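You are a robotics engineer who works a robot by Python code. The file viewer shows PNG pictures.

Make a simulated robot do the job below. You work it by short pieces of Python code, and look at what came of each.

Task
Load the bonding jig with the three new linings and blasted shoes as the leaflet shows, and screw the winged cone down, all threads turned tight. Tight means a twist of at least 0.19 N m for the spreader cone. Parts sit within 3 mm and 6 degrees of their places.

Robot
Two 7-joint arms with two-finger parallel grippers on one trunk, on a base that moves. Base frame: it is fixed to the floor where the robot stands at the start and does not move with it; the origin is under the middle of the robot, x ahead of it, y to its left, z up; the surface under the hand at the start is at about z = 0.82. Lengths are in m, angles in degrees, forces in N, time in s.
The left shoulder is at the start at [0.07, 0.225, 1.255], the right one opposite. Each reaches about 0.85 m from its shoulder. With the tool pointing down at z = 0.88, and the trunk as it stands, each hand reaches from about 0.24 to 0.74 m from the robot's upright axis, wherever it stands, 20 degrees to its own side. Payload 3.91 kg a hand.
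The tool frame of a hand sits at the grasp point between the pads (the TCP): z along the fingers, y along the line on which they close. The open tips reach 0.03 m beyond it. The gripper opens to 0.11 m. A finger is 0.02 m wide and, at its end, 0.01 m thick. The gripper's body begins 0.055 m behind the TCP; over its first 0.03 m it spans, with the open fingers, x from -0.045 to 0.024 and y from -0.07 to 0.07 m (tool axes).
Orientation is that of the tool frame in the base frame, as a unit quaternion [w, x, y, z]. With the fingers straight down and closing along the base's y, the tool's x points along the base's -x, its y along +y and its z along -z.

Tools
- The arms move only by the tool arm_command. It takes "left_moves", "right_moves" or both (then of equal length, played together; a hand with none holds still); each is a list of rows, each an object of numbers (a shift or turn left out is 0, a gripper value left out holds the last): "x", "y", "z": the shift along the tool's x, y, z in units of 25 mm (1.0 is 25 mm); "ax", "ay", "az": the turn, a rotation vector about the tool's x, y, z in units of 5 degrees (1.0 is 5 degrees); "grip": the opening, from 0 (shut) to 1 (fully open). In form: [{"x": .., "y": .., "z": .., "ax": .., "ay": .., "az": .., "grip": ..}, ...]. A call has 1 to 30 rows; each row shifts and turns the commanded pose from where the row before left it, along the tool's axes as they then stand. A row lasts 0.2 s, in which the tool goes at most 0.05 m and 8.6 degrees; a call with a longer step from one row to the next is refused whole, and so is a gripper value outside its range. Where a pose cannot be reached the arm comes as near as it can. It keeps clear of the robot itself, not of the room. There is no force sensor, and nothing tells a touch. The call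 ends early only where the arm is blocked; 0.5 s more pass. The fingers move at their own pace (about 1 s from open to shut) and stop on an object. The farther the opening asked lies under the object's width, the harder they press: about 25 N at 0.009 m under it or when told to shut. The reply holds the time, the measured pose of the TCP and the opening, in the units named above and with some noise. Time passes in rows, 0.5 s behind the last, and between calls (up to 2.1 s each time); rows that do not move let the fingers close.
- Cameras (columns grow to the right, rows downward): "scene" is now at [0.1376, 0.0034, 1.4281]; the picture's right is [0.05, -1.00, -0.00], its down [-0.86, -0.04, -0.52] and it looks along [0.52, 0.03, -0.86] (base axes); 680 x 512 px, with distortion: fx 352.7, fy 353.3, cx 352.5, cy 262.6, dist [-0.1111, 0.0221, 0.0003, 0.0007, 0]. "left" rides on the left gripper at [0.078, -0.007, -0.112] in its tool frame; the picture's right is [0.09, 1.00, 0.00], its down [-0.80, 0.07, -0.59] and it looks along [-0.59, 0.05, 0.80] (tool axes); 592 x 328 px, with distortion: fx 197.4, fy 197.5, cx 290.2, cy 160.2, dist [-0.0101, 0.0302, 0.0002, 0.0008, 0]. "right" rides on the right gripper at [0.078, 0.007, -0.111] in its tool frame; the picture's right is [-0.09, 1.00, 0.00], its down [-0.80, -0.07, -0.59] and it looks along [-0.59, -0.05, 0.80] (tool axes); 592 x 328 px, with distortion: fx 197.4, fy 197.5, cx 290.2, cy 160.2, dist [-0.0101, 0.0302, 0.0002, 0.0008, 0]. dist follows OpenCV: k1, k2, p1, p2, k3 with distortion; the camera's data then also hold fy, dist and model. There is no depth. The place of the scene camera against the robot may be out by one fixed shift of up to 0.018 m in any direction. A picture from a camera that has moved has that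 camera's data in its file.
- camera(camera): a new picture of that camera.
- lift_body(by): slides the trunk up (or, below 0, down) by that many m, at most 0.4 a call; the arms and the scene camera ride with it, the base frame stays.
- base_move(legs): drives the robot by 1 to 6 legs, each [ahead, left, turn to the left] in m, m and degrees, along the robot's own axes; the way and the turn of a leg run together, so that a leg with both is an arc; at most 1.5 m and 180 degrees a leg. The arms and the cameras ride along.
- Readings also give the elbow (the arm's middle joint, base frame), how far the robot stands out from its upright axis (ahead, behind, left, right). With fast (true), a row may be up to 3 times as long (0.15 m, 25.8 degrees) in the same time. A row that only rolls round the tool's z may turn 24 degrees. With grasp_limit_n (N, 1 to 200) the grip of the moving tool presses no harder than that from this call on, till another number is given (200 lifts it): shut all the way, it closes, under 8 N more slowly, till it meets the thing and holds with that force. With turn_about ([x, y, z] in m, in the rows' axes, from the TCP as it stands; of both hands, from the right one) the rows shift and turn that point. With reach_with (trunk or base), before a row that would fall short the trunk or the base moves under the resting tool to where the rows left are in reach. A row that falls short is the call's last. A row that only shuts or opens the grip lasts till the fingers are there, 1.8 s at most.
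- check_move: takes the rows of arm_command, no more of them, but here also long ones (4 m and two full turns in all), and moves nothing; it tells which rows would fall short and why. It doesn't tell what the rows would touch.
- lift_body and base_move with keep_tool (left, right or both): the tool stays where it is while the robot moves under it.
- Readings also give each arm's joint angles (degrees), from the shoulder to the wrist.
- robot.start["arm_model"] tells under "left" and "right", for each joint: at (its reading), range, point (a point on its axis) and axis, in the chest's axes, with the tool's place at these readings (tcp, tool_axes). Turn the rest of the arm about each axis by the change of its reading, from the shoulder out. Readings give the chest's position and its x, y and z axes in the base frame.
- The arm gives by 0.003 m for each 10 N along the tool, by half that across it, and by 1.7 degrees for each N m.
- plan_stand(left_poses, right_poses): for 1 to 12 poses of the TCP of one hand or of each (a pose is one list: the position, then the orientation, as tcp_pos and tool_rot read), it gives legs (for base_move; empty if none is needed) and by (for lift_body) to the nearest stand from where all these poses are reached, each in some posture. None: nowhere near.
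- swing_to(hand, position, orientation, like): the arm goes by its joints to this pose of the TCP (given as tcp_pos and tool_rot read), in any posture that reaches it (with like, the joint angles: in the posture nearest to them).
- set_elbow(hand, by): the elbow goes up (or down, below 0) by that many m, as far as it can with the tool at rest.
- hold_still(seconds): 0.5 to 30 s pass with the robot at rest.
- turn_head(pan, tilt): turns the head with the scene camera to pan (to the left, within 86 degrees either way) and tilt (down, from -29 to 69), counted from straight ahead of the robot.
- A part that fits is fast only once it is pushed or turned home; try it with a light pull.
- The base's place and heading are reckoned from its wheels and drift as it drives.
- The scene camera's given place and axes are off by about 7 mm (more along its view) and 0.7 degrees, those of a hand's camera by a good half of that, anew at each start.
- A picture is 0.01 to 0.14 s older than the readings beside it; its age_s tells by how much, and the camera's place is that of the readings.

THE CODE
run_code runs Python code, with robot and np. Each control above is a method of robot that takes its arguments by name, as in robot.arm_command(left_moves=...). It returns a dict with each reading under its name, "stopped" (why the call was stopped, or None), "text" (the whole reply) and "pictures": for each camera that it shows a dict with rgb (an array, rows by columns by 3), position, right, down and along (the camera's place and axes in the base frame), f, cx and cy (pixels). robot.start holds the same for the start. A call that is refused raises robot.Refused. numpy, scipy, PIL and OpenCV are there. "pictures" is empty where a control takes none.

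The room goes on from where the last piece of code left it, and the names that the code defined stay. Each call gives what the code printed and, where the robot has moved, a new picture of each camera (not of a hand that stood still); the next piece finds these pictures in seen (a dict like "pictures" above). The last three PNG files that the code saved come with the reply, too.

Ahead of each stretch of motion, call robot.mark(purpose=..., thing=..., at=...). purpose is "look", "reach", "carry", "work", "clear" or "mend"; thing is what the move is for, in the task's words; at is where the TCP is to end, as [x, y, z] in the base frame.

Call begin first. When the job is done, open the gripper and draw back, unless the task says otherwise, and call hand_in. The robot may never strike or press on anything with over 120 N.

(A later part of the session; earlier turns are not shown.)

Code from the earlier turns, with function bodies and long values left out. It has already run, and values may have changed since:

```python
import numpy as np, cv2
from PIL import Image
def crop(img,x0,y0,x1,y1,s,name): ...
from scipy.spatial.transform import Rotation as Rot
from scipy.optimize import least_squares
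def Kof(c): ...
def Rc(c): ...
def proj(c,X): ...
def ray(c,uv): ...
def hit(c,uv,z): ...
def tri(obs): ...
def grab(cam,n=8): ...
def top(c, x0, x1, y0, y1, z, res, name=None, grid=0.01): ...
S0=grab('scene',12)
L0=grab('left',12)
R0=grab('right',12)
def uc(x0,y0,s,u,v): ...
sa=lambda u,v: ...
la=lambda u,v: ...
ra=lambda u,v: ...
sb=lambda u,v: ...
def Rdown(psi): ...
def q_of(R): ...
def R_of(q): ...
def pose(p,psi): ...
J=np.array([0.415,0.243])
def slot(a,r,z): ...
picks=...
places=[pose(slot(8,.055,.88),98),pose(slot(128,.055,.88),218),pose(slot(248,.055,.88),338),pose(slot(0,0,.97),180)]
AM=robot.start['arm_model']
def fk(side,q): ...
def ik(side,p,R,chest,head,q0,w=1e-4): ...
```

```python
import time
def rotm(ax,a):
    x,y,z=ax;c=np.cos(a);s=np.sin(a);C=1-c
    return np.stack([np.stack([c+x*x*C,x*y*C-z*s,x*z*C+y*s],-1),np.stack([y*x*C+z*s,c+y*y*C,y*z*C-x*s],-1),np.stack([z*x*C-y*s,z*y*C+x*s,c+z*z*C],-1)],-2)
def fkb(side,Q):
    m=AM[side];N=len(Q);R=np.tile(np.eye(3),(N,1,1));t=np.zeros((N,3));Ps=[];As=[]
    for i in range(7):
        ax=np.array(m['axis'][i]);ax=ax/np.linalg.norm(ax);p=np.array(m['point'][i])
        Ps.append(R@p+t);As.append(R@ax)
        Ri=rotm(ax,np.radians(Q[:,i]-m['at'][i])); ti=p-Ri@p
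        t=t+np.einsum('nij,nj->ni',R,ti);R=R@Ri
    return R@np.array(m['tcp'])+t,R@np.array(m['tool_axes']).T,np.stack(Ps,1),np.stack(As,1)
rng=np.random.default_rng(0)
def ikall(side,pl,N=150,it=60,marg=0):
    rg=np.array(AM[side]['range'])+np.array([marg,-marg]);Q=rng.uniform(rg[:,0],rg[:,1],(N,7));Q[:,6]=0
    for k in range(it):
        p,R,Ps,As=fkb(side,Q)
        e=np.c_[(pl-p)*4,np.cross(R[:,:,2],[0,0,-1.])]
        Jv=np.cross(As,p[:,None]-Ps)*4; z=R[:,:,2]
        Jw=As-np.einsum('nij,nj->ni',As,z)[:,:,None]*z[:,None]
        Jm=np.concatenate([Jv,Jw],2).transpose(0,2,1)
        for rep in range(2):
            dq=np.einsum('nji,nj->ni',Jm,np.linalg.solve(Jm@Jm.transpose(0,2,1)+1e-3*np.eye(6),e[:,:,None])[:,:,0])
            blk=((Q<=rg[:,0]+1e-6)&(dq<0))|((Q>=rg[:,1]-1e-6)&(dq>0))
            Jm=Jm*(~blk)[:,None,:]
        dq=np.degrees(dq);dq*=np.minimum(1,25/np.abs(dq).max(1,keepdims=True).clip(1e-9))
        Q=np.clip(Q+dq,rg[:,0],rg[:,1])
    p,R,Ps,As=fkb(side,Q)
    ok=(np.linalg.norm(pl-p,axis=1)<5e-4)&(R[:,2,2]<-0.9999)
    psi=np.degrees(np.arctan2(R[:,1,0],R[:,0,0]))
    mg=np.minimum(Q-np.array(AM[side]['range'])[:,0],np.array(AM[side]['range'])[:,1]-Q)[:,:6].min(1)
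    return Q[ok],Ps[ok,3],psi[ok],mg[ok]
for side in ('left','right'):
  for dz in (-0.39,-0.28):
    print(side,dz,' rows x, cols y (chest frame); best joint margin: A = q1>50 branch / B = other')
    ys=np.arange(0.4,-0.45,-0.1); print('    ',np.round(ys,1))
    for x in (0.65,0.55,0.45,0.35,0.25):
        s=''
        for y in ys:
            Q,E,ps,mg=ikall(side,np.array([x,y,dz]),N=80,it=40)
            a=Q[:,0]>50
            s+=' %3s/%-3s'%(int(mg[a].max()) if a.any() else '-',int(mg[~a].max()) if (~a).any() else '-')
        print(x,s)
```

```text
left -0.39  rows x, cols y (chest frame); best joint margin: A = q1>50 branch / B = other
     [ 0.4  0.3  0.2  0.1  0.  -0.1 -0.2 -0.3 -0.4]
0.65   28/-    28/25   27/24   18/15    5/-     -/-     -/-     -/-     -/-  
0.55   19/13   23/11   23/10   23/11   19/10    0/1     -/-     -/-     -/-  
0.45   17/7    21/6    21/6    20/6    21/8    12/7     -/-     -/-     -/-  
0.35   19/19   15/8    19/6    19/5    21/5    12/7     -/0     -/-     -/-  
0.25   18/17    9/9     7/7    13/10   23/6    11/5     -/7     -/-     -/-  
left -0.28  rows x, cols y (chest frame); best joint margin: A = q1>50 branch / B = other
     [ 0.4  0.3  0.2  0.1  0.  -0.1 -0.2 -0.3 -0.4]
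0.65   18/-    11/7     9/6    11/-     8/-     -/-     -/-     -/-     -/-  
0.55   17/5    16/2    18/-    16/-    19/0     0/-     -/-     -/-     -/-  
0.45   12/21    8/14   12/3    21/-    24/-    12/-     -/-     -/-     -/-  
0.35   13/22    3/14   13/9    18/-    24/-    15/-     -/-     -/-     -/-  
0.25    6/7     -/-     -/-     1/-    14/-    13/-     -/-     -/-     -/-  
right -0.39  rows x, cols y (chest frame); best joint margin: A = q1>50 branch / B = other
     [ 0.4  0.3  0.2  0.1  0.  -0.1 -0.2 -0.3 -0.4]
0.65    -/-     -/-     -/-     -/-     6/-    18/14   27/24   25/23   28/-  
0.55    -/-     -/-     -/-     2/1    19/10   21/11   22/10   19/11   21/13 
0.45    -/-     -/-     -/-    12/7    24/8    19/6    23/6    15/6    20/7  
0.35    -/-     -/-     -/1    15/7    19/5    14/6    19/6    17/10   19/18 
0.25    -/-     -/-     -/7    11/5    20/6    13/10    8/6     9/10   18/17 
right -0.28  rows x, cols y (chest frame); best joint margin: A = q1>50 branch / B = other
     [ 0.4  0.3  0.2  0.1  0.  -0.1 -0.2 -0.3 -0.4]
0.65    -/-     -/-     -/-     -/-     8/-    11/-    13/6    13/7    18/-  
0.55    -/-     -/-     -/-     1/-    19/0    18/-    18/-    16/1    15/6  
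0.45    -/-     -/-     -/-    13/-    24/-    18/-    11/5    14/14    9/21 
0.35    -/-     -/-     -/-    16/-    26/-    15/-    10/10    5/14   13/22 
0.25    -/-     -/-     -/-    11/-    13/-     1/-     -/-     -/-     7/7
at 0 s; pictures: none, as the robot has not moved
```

```python
pts={'A':[0.455,0.085,0.86],'B':[0.645,-0.18,0.86],'C':[0.68,-0.29,0.86],'s1':[0.48,-0.035,0.86],'s3':[0.60,-0.30,0.86],'j8':slot(8,.055,.88),'j128':slot(128,.055,.88),'j248':slot(248,.055,.88),'j128up':slot(128,.055,.96),'j8up':slot(8,.055,.96)}
def evalstand(side,bx,by,h,cz):
    Rb=Rot.from_euler('z',h,degrees=True).as_matrix(); s=''
    for k,p in pts.items():
        pl=Rb.T@(np.array(p)-[bx,by,cz])-[0.006,0,0]
        Q,E,ps,mg=ikall(side,pl,N=70,it=40); a=Q[:,0]>50
        if a.any():
            i=np.argmax(np.where(a,mg,-99)); s+=' %s:%d(psi0 %d, ez %.2f)'%(k,mg[i],ps[i]+h,E[i,2]+cz)
        else: s+=' %s:-'%k
    print(side,bx,by,h,cz,'edge dist %.2f'%(0.36-bx*0.974-by*0.225),s)
for a in [(0.06,0.10,13,1.254),(0.05,0.15,13,1.254),(0.05,0.10,20,1.254),(0.05,0.18,5,1.254),(0.08,0.13,13,1.22),(0.08,0.08,22,1.254)]: evalstand('right',*a)
for a in [(0.12,-0.25,0,1.254),(0.1,-0.15,-13,1.254),(0.15,-0.3,8,1.254),(0.08,-0.12,-20,1.254)]: evalstand('left',*a)
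crop(S0['rgb'],100,300,680,450,2.5,'a.png')
```

```text
right 0.06 0.1 13 1.254 edge dist 0.28  A:17(psi0 -1, ez 1.24) B:17(psi0 -50, ez 1.27) C:22(psi0 -70, ez 1.24) s1:16(psi0 -21, ez 1.23) s3:22(psi0 13, ez 1.28) j8:20(psi0 7, ez 1.28) j128:13(psi0 16, ez 1.25) j248:18(psi0 20, ez 1.27) j128up:14(psi0 25, ez 1.32) j8up:20(psi0 14, ez 1.34)
right 0.05 0.15 13 1.254 edge dist 0.28  A:23(psi0 -6, ez 1.27) B:17(psi0 -64, ez 1.23) C:21(psi0 -81, ez 1.23) s1:14(psi0 -29, ez 1.23) s3:21(psi0 11, ez 1.27) j8:21(psi0 7, ez 1.27) j128:20(psi0 21, ez 1.27) j248:19(psi0 14, ez 1.27) j128up:19(psi0 26, ez 1.34) j8up:25(psi0 10, ez 1.36)
right 0.05 0.1 20 1.254 edge dist 0.29  A:20(psi0 4, ez 1.28) B:22(psi0 28, ez 1.27) C:23(psi0 25, ez 1.25) s1:18(psi0 -19, ez 1.24) s3:25(psi0 12, ez 1.27) j8:18(psi0 12, ez 1.26) j128:19(psi0 27, ez 1.29) j248:22(psi0 26, ez 1.30) j128up:21(psi0 32, ez 1.35) j8up:18(psi0 37, ez 1.33)
right 0.05 0.18 5 1.254 edge dist 0.27  A:21(psi0 -9, ez 1.28) B:20(psi0 33, ez 1.25) C:27(psi0 113, ez 1.10) s1:18(psi0 -30, ez 1.27) s3:22(psi0 19, ez 1.25) j8:23(psi0 3, ez 1.29) j128:17(psi0 15, ez 1.26) j248:23(psi0 11, ez 1.29) j128up:19(psi0 20, ez 1.34) j8up:24(psi0 10, ez 1.36)
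right 0.08 0.13 13 1.22 edge dist 0.25  A:18(psi0 17, ez 1.24) B:16(psi0 23, ez 1.27) C:22(psi0 20, ez 1.25) s1:17(psi0 -18, ez 1.24) s3:20(psi0 4, ez 1.25) j8:20(psi0 20, ez 1.31) j128:15(psi0 32, ez 1.28) j248:25(psi0 28, ez 1.30) j128up:18(psi0 28, ez 1.33) j8up:24(psi0 23, ez 1.37)
right 0.08 0.08 22 1.254 edge dist 0.26  A:19(psi0 10, ez 1.25) B:21(psi0 -50, ez 1.26) C:21(psi0 -68, ez 1.25) s1:18(psi0 -12, ez 1.24) s3:25(psi0 6, ez 1.28) j8:14(psi0 19, ez 1.25) j128:13(psi0 36, ez 1.31) j248:22(psi0 33, ez 1.31) j128up:18(psi0 37, ez 1.35) j8up:17(psi0 21, ez 1.33)
left 0.12 -0.25 0 1.254 edge dist 0.30  A:20(psi0 51, ez 1.25) B:21(psi0 26, ez 1.25) C:10(psi0 32, ez 1.22) s1:19(psi0 40, ez 1.27) s3:19(psi0 14, ez 1.24) j8:24(psi0 14, ez 1.31) j128:27(psi0 29, ez 1.31) j248:22(psi0 73, ez 1.28) j128up:27(psi0 41, ez 1.43) j8up:25(psi0 19, ez 1.38)
left 0.1 -0.15 -13 1.254 edge dist 0.30  A:16(psi0 33, ez 1.23) B:22(psi0 22, ez 1.25) C:10(psi0 90, ez 1.09) s1:19(psi0 10, ez 1.25) s3:12(psi0 15, ez 1.21) j8:24(psi0 65, ez 1.29) j128:20(psi0 80, ez 1.29) j248:11(psi0 62, ez 1.23) j128up:13(psi0 34, ez 1.33) j8up:19(psi0 17, ez 1.38)
left 0.15 -0.3 8 1.254 edge dist 0.28  A:16(psi0 59, ez 1.26) B:24(psi0 27, ez 1.26) C:12(psi0 37, ez 1.21) s1:20(psi0 35, ez 1.25) s3:16(psi0 11, ez 1.27) j8:20(psi0 10, ez 1.27) j128:17(psi0 99, ez 1.26) j248:21(psi0 26, ez 1.32) j128up:28(psi0 37, ez 1.40) j8up:20(psi0 24, ez 1.40)
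left 0.08 -0.12 -20 1.254 edge dist 0.31  A:15(psi0 30, ez 1.23) B:22(psi0 15, ez 1.25) C:10(psi0 71, ez 1.16) s1:15(psi0 3, ez 1.28) s3:20(psi0 6, ez 1.24) j8:24(psi0 11, ez 1.30) j128:18(psi0 26, ez 1.27) j248:9(psi0 20, ez 1.22) j128up:10(psi0 74, ez 1.33) j8up:17(psi0 16, ez 1.37)
at 0 s; pictures: a.png
```

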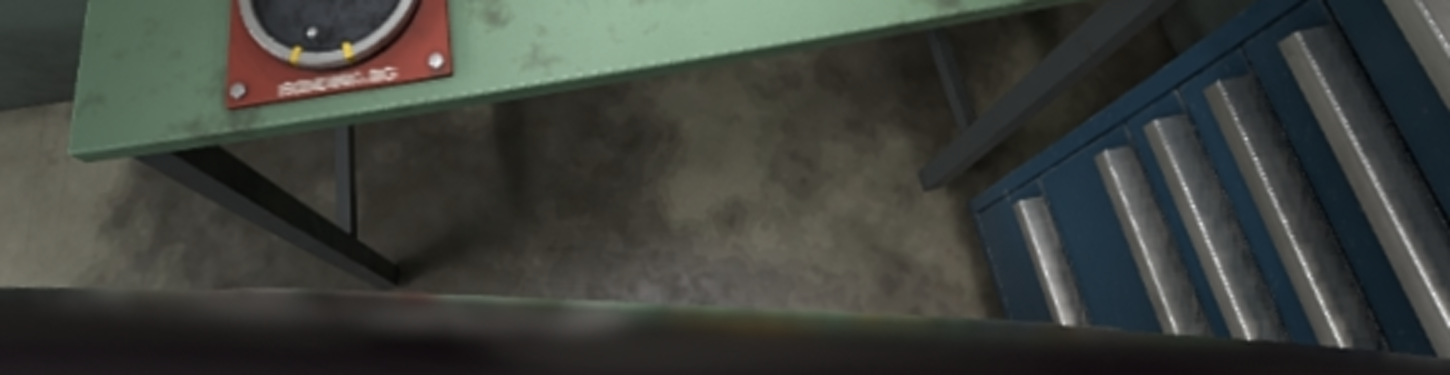

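```python
print('TR',hit(S0,sa(1302,47),1.08),'TL',hit(S0,sa(27,227),1.08),'leg',hit(S0,(259,412),0))
bx,by,h=0.06,0.13,15
Rb=Rot.from_euler('z',h,degrees=True).as_matrix()
tgt=Rb.T@(np.array([0.45,0.085,1.03])-[bx,by,0]); psi_t=-101.5-h
print(tgt)
Q,E,ps,mg=ikall('right',tgt-[0.006,0,1.254],N=300); a=np.where(Q[:,0]>50)[0]; a=a[np.argsort(-mg[a])][:12]
for i in a: print(np.round(Q[i]),np.round(E[i],2),round(ps[i]),round(mg[i]))
qlike=Q[a[0]].copy(); qlike[6]=((ps[a[0]]-psi_t)+180)%360-180
print(qlike, np.round(fk('right',qlike)[1],2))
q0=np.array(robot.start['right_joint angles'])
for s in np.linspace(0,1,11):
    p,R,Ps=fk('right',q0+(qlike-q0)*s); print(np.round(p+[0.006,0,1.254],2),np.round(R[:,2],2),np.round(Ps[3]+[0.006,0,1.254],2))
print(robot.check_move(left_moves=[{'x':0.14/0.025,'y':0.21/0.025}])['text'])
```

```text
TR [[0.73896833 0.04668489 1.08      ]] TL [[0.63721982 0.49000207 1.08      ]] leg [[0.31033404 0.37390712 0.        ]]
[ 0.36506422 -0.14440609  1.03      ]
[ 125.   40. -120.  129.  -69.   17.   -0.] [ 0.27 -0.4   0.13] -4 15
[ 128.   38. -124.  130.  -65.   18.   -0.] [ 0.26 -0.4   0.14] -4 14
[ 129.   38. -124.  130.  -65.   18.   -2.] [ 0.26 -0.4   0.15] -1 14
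[ 133.   36. -129.  130.  -60.   19.    1.] [ 0.26 -0.39  0.16] -3 14
[ 133.   36. -129.  130.  -60.   19.    1.] [ 0.26 -0.39  0.16] -4 14
[ 138.   32. -135.  131.  -53.   21.    2.] [ 0.25 -0.37  0.19] -3 12
[ 138.   32. -135.  131.  -53.   21.    3.] [ 0.25 -0.37  0.19] -4 12
[ 139.   32. -136.  131.  -53.   21.    3.] [ 0.25 -0.37  0.19] -4 11
[ 121.   41. -115.  129.  -73.   15.    0.] [ 0.27 -0.41  0.11] -6 11
[ 139.   31. -136.  131.  -52.   21.    0.] [ 0.25 -0.37  0.19] -1 11
[ 120.   42. -114.  129.  -74.   15.   -0.] [ 0.27 -0.41  0.11] -6 10
[ 141.   30. -138.  131.  -50.   22.    3.] [ 0.24 -0.36  0.2 ] -3 9
[ 124.56934804   40.02645224 -119.54738664  129.1643803   -69.04467612
   16.54507204  112.11028151] [[-0.45 -0.89  0.  ]
 [-0.89  0.45  0.  ]
 [ 0.   -0.   -1.  ]]
[ 0.46 -0.22  1.13] [ 0.01 -0.   -1.  ] [ 0.21 -0.38  1.47]
[ 0.45 -0.31  1.16] [ 0.11  0.03 -0.99] [ 0.15 -0.43  1.46]
[ 0.43 -0.37  1.15] [ 0.19  0.13 -0.97] [ 0.09 -0.47  1.43]
[ 0.41 -0.39  1.13] [ 0.23  0.26 -0.94] [ 0.06 -0.5   1.38]
[ 0.41 -0.36  1.09] [ 0.24  0.41 -0.88] [ 0.05 -0.52  1.32]
[ 0.41 -0.3   1.07] [ 0.19  0.55 -0.82] [ 0.08 -0.52  1.27]
[ 0.41 -0.22  1.06] [ 0.1   0.62 -0.78] [ 0.13 -0.52  1.24]
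[ 0.4  -0.15  1.06] [-0.01  0.6  -0.8 ] [ 0.18 -0.5   1.24]
[ 0.38 -0.11  1.05] [-0.09  0.49 -0.87] [ 0.23 -0.48  1.27]
[ 0.36 -0.11  1.04] [-0.09  0.28 -0.96] [ 0.27 -0.44  1.32]
[ 0.37 -0.14  1.03] [ 0.  0. -1.] [ 0.27 -0.4   1.38]
left hand would fall short: row 1 (row 1: joint 3, 5 at its end (1 is at the shoulder); short by 0.028 m and 0.0 degrees; another posture of the arm reaches the last pose; with reach_with the robot looks for a place from which the rows are in reach)
at 0 s; pictures: scene
```

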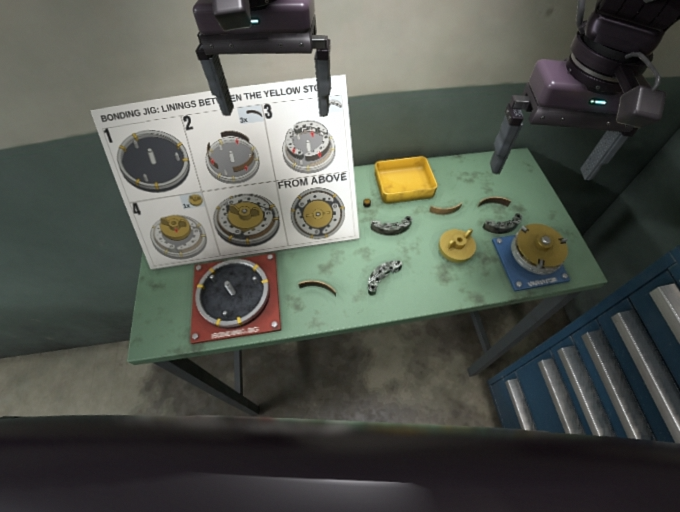

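```python
CMD={s:[np.array(robot.start[s+'_tcp_pos']),R_of(robot.start[s+'_tool_rot'])] for s in('left','right')}
last=robot.start
def psi_of(R): return np.degrees(np.arctan2(R[1,0],R[0,0]))
def rows_from(poses,side,grips=None):
    p,R=CMD[side];rows=[]
    for i,(p2,R2) in enumerate(poses):
        d=R.T@(p2-p)/0.025; w=np.degrees(Rot.from_matrix(R.T@R2).as_rotvec())/5
        row=dict(x=float(d[0]),y=float(d[1]),z=float(d[2]),ax=float(w[0]),ay=float(w[1]),az=float(w[2]))
        if grips is not None and grips[i] is not None: row['grip']=float(grips[i])
        rows.append(row);p,R=p2,R2
    return rows
def plan(side,wps,v=0.04,w=8.2,blend=0.03,vend=None):
    """wps: list of (pos, psi[deg, unwrapped from the present one]); corners rounded; eased at both ends"""
    p0,R0_=CMD[side]; ps0=psi_of(R0_)
    W=np.array([np.r_[p0,ps0]]+[np.r_[p,a] for p,a in wps],float)
    Pp=[W[0]]
    for i in range(1,len(W)-1):
        a,b,c=W[i-1],W[i],W[i+1]
        f1=min(0.5,blend/max(np.linalg.norm((b-a)[:3]),1e-6));f2=min(0.5,blend/max(np.linalg.norm((c-b)[:3]),1e-6))
        A=b+(a-b)*f1;C=b+(c-b)*f2
        for t in np.linspace(0,1,15): Pp.append((1-t)**2*A+2*t*(1-t)*b+t*t*C)
    Pp.append(W[-1]);Pp=np.array(Pp)
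    d=np.diff(Pp,axis=0); c=np.maximum(np.linalg.norm(d[:,:3],axis=1)/v,np.abs(d[:,3])/w)+1e-9
    s=np.r_[0,np.cumsum(c)];T=s[-1]
    n=max(1,int(np.ceil(T+ (1.0 if T>1 else 0))))
    wt=np.ones(n)
    if n>=3: wt[0]=.5;wt[-1]=.5
    ss=np.cumsum(wt)/wt.sum()*T
    out=np.stack([np.interp(ss,s,Pp[:,k]) for k in range(4)],1)
    tilt=Rot.from_matrix(R0_@Rdown(ps0).T).as_rotvec()
    return [(o[:3],Rot.from_rotvec(tilt*(1-(i+1)/n)).as_matrix()@Rdown(o[3])) for i,o in enumerate(out)]
def show(r,side='right'):
    R=R_of(r[side+'_tool_rot']);p=np.array(r[side+'_tcp_pos'])
    print('t',r['t'],'stopped',r['stopped'],'p',np.round(p*1000,1),'psi %.1f'%psi_of(R),'zaxis',np.round(R[:2,2],4),'w %.1f'%(r[side+'_width']*1000),'err',np.round((p-CMD[side][0])*1000,1),'q',r[side+'_joint angles'],'chest',r['chest position'])
def run(poses,side='right',grips=None,check=True,**kw):
    global last
    for k in range(0,len(poses),30):
        ch=poses[k:k+30]
        rows=rows_from(ch,side,None if grips is None else grips[k:k+30])
        if check:
            t=robot.check_move(**{side+'_moves':rows})['text']
            if 'fall short' in t and 'would fall short' in t: print('NOT RUN:',t); return None
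        r=robot.arm_command(**{side+'_moves':rows},**kw); last=r
        CMD[side]=[ch[-1][0].copy(),ch[-1][1].copy()]
        show(r,side)
        if r['stopped']: print(r['text']); sync(r,side); return r
    return r
def sync(r,side): CMD[side]=[np.array(r[side+'_tcp_pos']),R_of(r[side+'_tool_rot'])]
ps=plan('left',[([0.45,0.36,1.16],180 if psi_of(CMD['left'][1])>0 else -180)])
print(robot.check_move(left_moves=rows_from(ps,'left'))['text'])
robot.mark(purpose='clear',thing='bonding jig',at=[0.45,0.36,1.16])
r=run(ps,'left')
if r is not None:
    robot.mark(purpose='reach',thing='first lining',at=[0.45,0.085,1.03])
    r=robot.swing_to(hand='right',position=[float(x) for x in tgt],orientation=q_of(Rdown(psi_t)),like=[float(x) for x in qlike]); sync(r,'right'); show(r)
    print(r['text'])
```

```text
every row is in reach
t 2.9 stopped None p [ 448.4  357.1 1160.5] psi 179.9 zaxis [-0.002  0.   ] w 110.1 err [-1.6 -2.9  0.5] q [155.0, 51.7, -145.9, 102.8, -84.5, 33.9, 124.0] chest [0.0048, -0.0003, 1.2551]
t 9.4 stopped None p [ 364.8 -144.1 1028.9] psi -116.5 zaxis [-0.0004  0.0045] w 109.8 err [0. 0. 0.] q [124.2, 40.8, -118.8, 129.9, -69.5, 16.0, 112.0] chest [0.0042, 0.0009, 1.2568]
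t: 9.4
left_tcp_pos: [0.4463, 0.3571, 1.1595]
left_tool_rot: [-0.001, 0.001, 1.0, 0.0]
left_width: 0.1101
left_joint angles: [155.3, 51.5, -146.5, 103.0, -84.1, 34.1, 124.2]
left_elbow: [0.1669, 0.4552, 1.4268]
right_tcp_pos: [0.3648, -0.1441, 1.0289]
right_tool_rot: [0.001, -0.526, 0.85, 0.002]
right_width: 0.1098
right_joint angles: [124.2, 40.8, -118.8, 129.9, -69.5, 16.0, 112.0]
right_elbow: [0.2714, -0.4091, 1.3813]
trunk travel left (down, up): [-0.75, 0.19]
robot x, y, heading: [0.0005, 0.0004, 0.1]
stands out: [0.5, 0.265, 0.535, 0.482]
chest position: [0.0042, 0.0009, 1.2568]
chest axes: [[1.0, 0.0, -0.0035], [0.0, 1.0, -0.0007], [0.0035, 0.0007, 1.0]]
head pan, tilt: [2.8, 58.7]
at 9 s; pictures: scene, right, left
```

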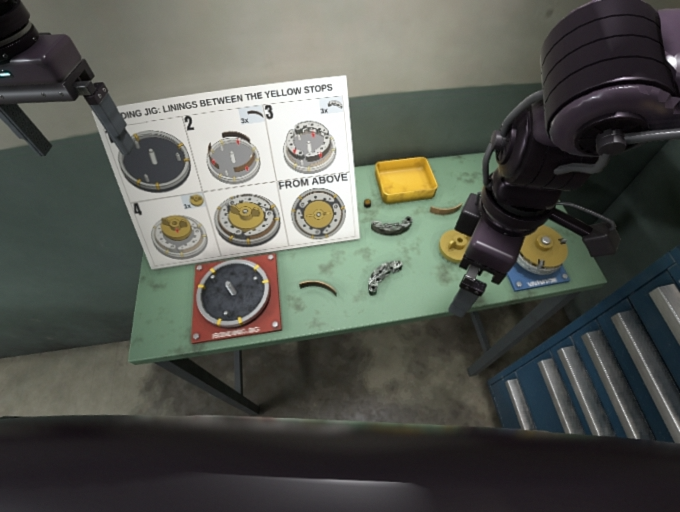

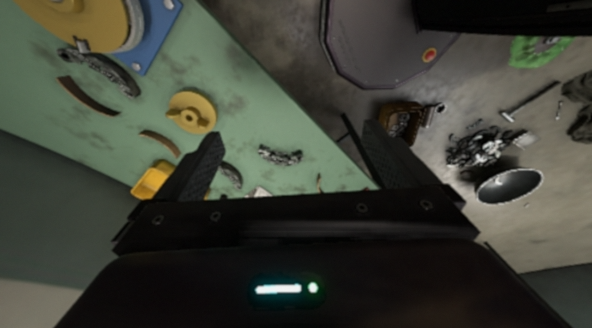

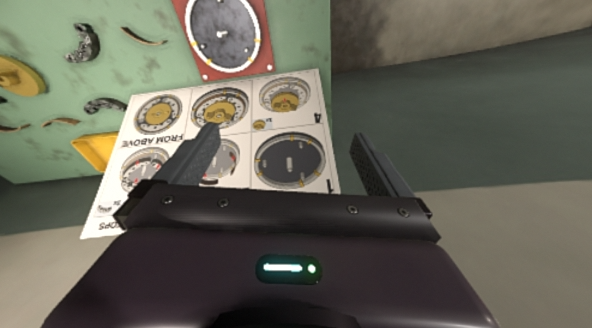

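```python
S1=grab('scene',8); L1=grab('left',8); R1=grab('right',8)
top(R1,-0.8,0.6,-0.4,1.3,0.03,0.0014,'a.png',0.1)
crop(R1['rgb'],300,0,592,220,5,'b.png')
crop(L1['rgb'],60,0,350,200,5,'c.png')
```

```text
at 9 s; pictures: a.png, b.png, c.png
```

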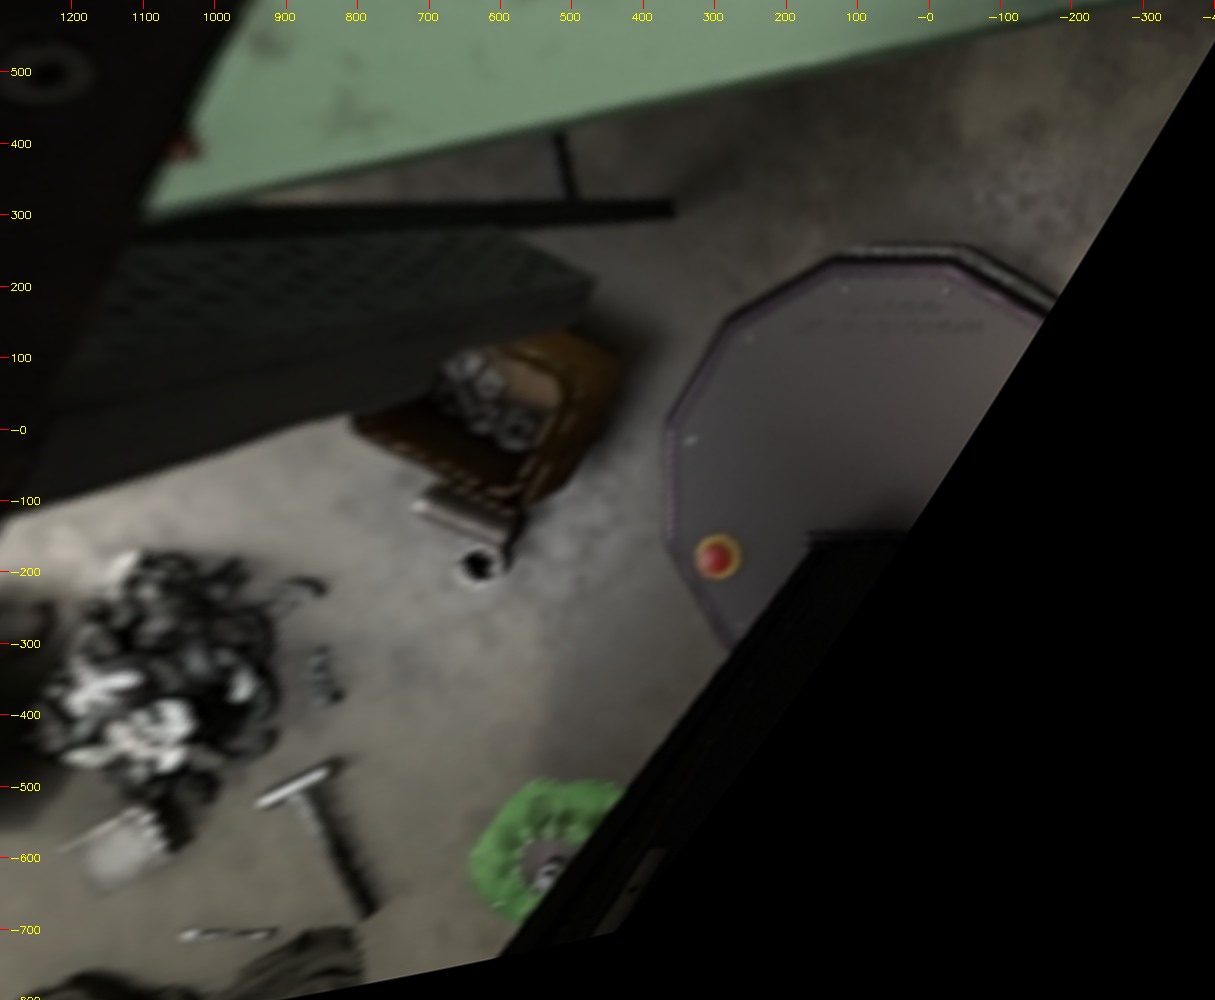

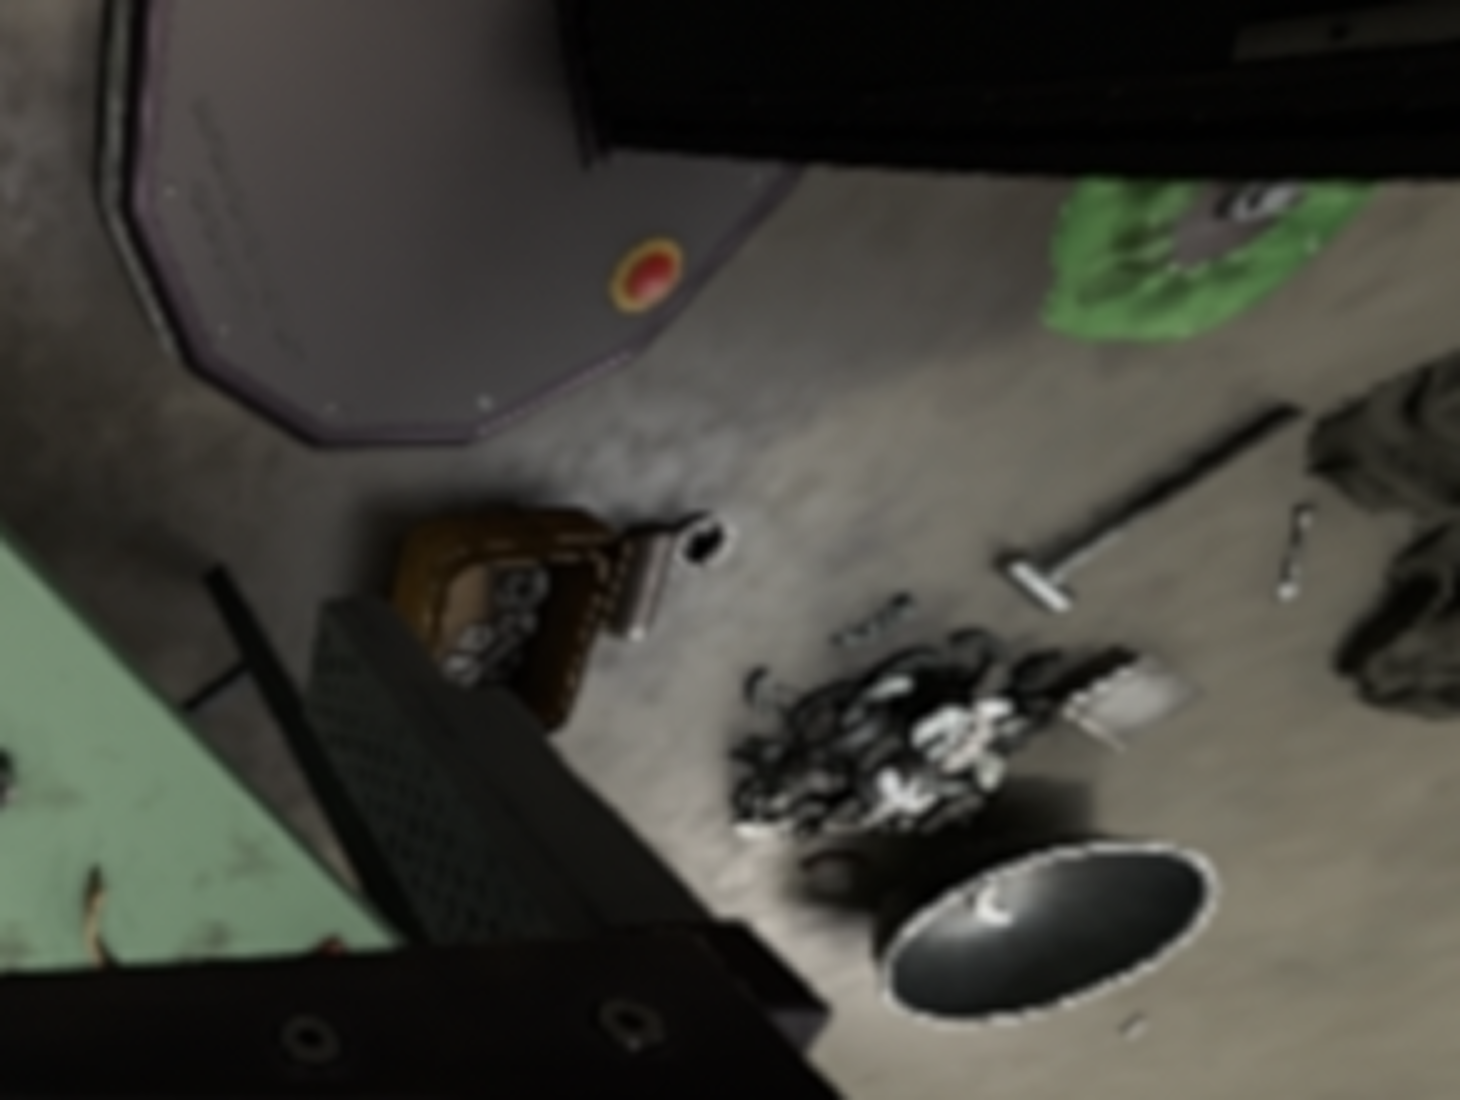

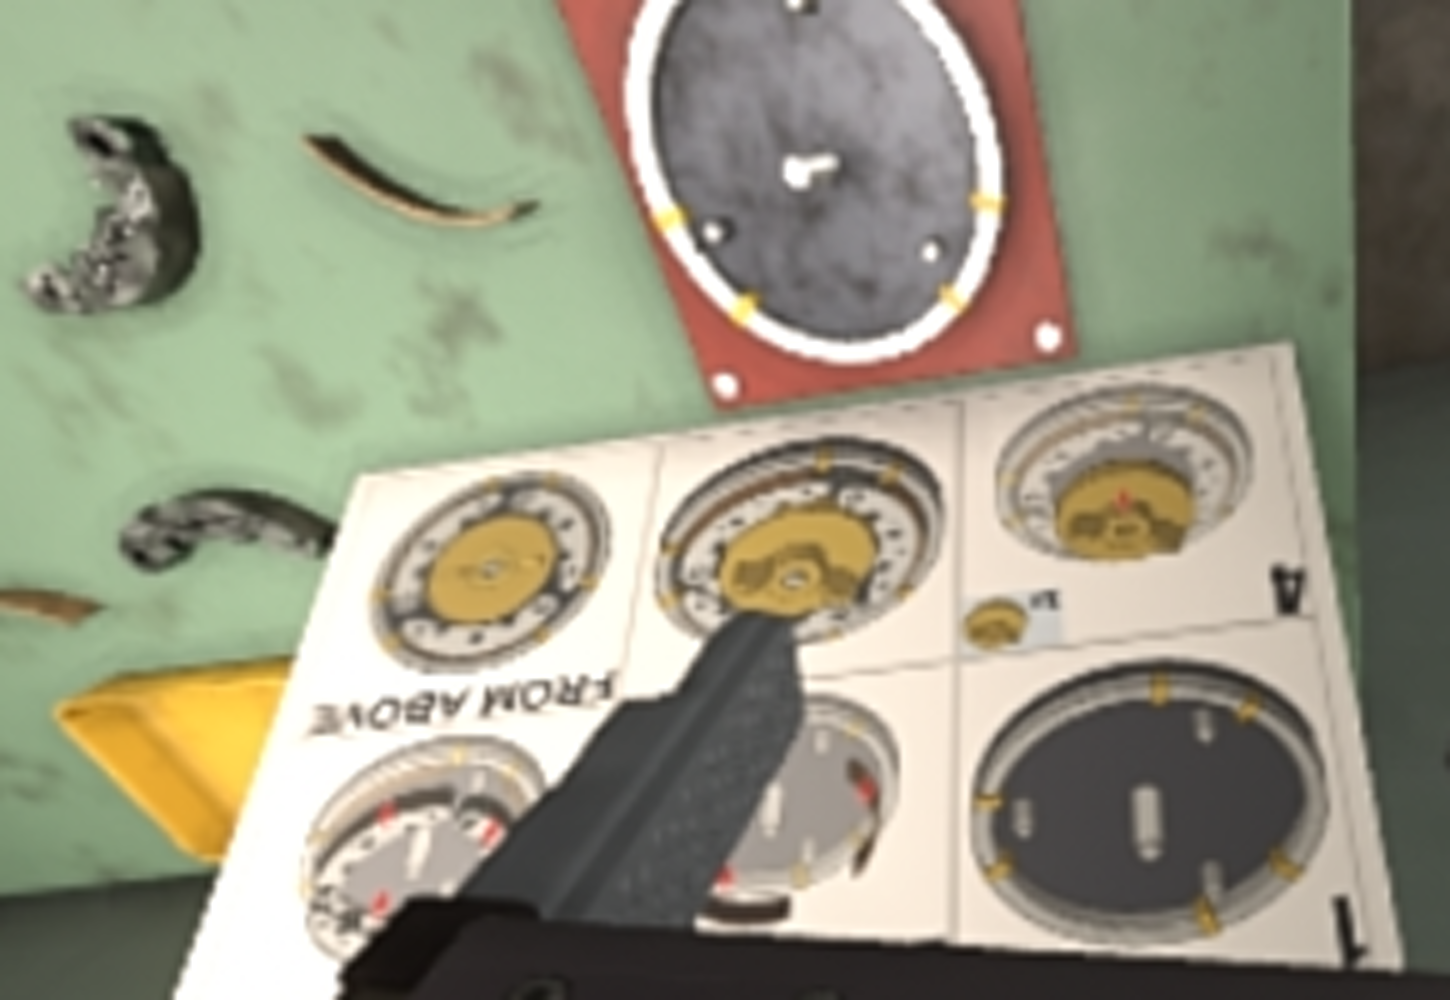

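```python
evalstand('right',0.075,0.08,20,1.255)
robot.mark(purpose='reach',thing='first lining',at=[0.467,0.07,1.03])
r=robot.base_move(legs=[[0.088,0.066,20]]); print(r['text']); sync(r,'right'); sync(r,'left')
```

```text
right 0.075 0.08 20 1.255 edge dist 0.27  A:22(psi0 9, ez 1.26) B:17(psi0 -52, ez 1.24) C:21(psi0 -68, ez 1.25) s1:20(psi0 -13, ez 1.25) s3:19(psi0 4, ez 1.30) j8:24(psi0 17, ez 1.29) j128:15(psi0 25, ez 1.25) j248:24(psi0 30, ez 1.29) j128up:13(psi0 40, ez 1.38) j8up:25(psi0 5, ez 1.36)
t: 11.3
left_tcp_pos: [0.378, 0.5672, 1.1589]
left_tool_rot: [0.0, -0.171, 0.985, -0.001]
left_width: 0.1101
left_joint angles: [155.4, 51.7, -146.5, 103.2, -83.9, 33.8, 124.3]
left_elbow: [0.0779, 0.5636, 1.4259]
right_tcp_pos: [0.4669, 0.0677, 1.0302]
right_tool_rot: [-0.001, -0.663, 0.749, 0.0]
right_width: 0.1098
right_joint angles: [124.1, 40.4, -118.7, 129.8, -69.7, 16.0, 112.2]
right_elbow: [0.469, -0.2142, 1.383]
trunk travel left (down, up): [-0.751, 0.189]
robot x, y, heading: [0.0772, 0.0792, 19.7]
stands out: [0.5, 0.265, 0.536, 0.479]
chest position: [0.078, 0.0832, 1.2566]
chest axes: [[0.9422, 0.3352, -0.0042], [-0.3352, 0.9422, -0.0016], [0.0034, 0.0029, 1.0]]
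head pan, tilt: [2.8, 58.7]
at 11 s; pictures: scene, right, left
```

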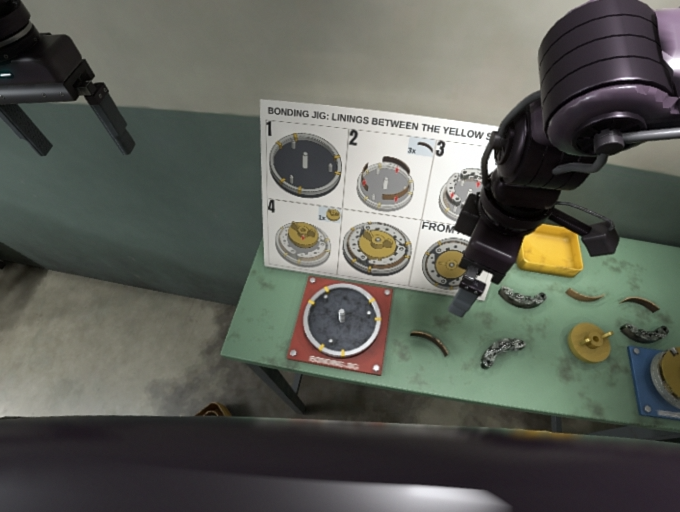

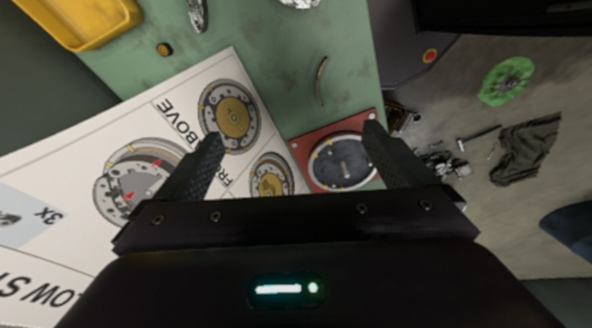

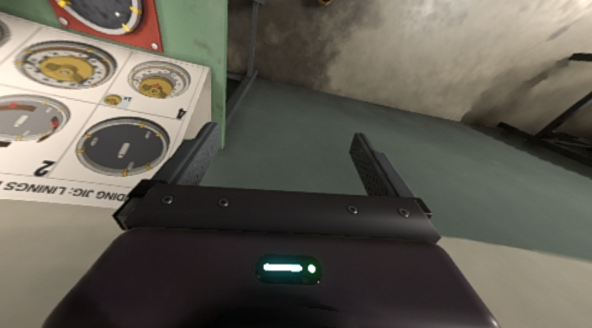

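```python
last=r
V={}
def snap(name,cams=('scene','right'),n=8):
    out=[]
    for cam in cams:
        c=grab(cam,n); c['cam']=cam; c['cmd']=[CMD['right'][0].copy(),CMD['right'][1].copy()]
        c['tcp']=np.array(last['right_tcp_pos']);c['rot']=R_of(last['right_tool_rot']);c['w']=last['right_width']
        V[cam[0].upper()+name]=c; out.append(c)
    return out
for nm,c,cam in (('S0',S0,'scene'),('L0',L0,'left'),('R0',R0,'right'),('S1',S1,'scene'),('L1',L1,'left'),('R1',R1,'right')): c['cam']=cam; V[nm]=c
S2,R2,L2=snap('2',('scene','right','left'),12)
print(R2['position'],R2['tcp'],R2['rot'].T@(R2['position']-R2['tcp']),R2['rot'].T@Rc(R2))
print(robot.camera(camera='right').keys())
def cropg(c,x0,y0,x1,y1,s,name,g=10,gain=1.0,gam=1.0,pts=None):
    im=c['rgbf'][y0:y1,x0:x1]
    im=cv2.resize(im,None,fx=s,fy=s,interpolation=cv2.INTER_CUBIC)
    im=np.clip(255*(np.clip(im*gain,0,255)/255)**gam,0,255).astype(np.uint8).copy()
    for x in range((x0//g+1)*g,x1,g):
        u=int(round((x-x0+.5)*s-.5)); cv2.line(im,(u,0),(u,7),(255,0,0),1); cv2.putText(im,str(x),(u-12,19),0,0.38,(255,255,0),1)
    for y in range((y0//g+1)*g,y1,g):
        u=int(round((y-y0+.5)*s-.5)); cv2.line(im,(0,u),(7,u),(255,0,0),1); cv2.putText(im,str(y),(9,u+4),0,0.38,(255,255,0),1)
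    if pts is not None:
        for grp,col in zip(pts if isinstance(pts,list) else [pts],[(255,0,0),(0,255,255),(255,0,255),(0,255,0),(255,128,0),(0,0,255)]*5):
            for u,v in np.atleast_2d(grp):
                if abs(u)<5000 and abs(v)<5000: cv2.circle(im,(int(round(((u-x0+.5)*s-.5)*8)),int(round(((v-y0+.5)*s-.5)*8))),8,col,-1,cv2.LINE_AA,3)
    if name: Image.fromarray(im).save(name)
    return im
cropg(S2,280,265,460,385,8,'a.png')
cropg(R2,270,40,400,200,7,'b.png')
cropg(R2,120,100,480,250,4,'c.png',20,gam=0.6)
```

```text
[ 0.4506 -0.0091  1.1409] [0.4669 0.0677 1.0302] [ 0.07837616  0.00700547 -0.1105736 ] [[-8.57048200e-02 -8.02192578e-01 -5.90882180e-01]
 [ 9.96320091e-01 -6.95888634e-02 -5.00366491e-02]
 [-9.79790811e-04 -5.92996170e-01  8.05204684e-01]]
dict_keys(['stopped', 'text', 'taken', 'pictures'])
at 11 s; pictures: a.png, b.png, c.png
```

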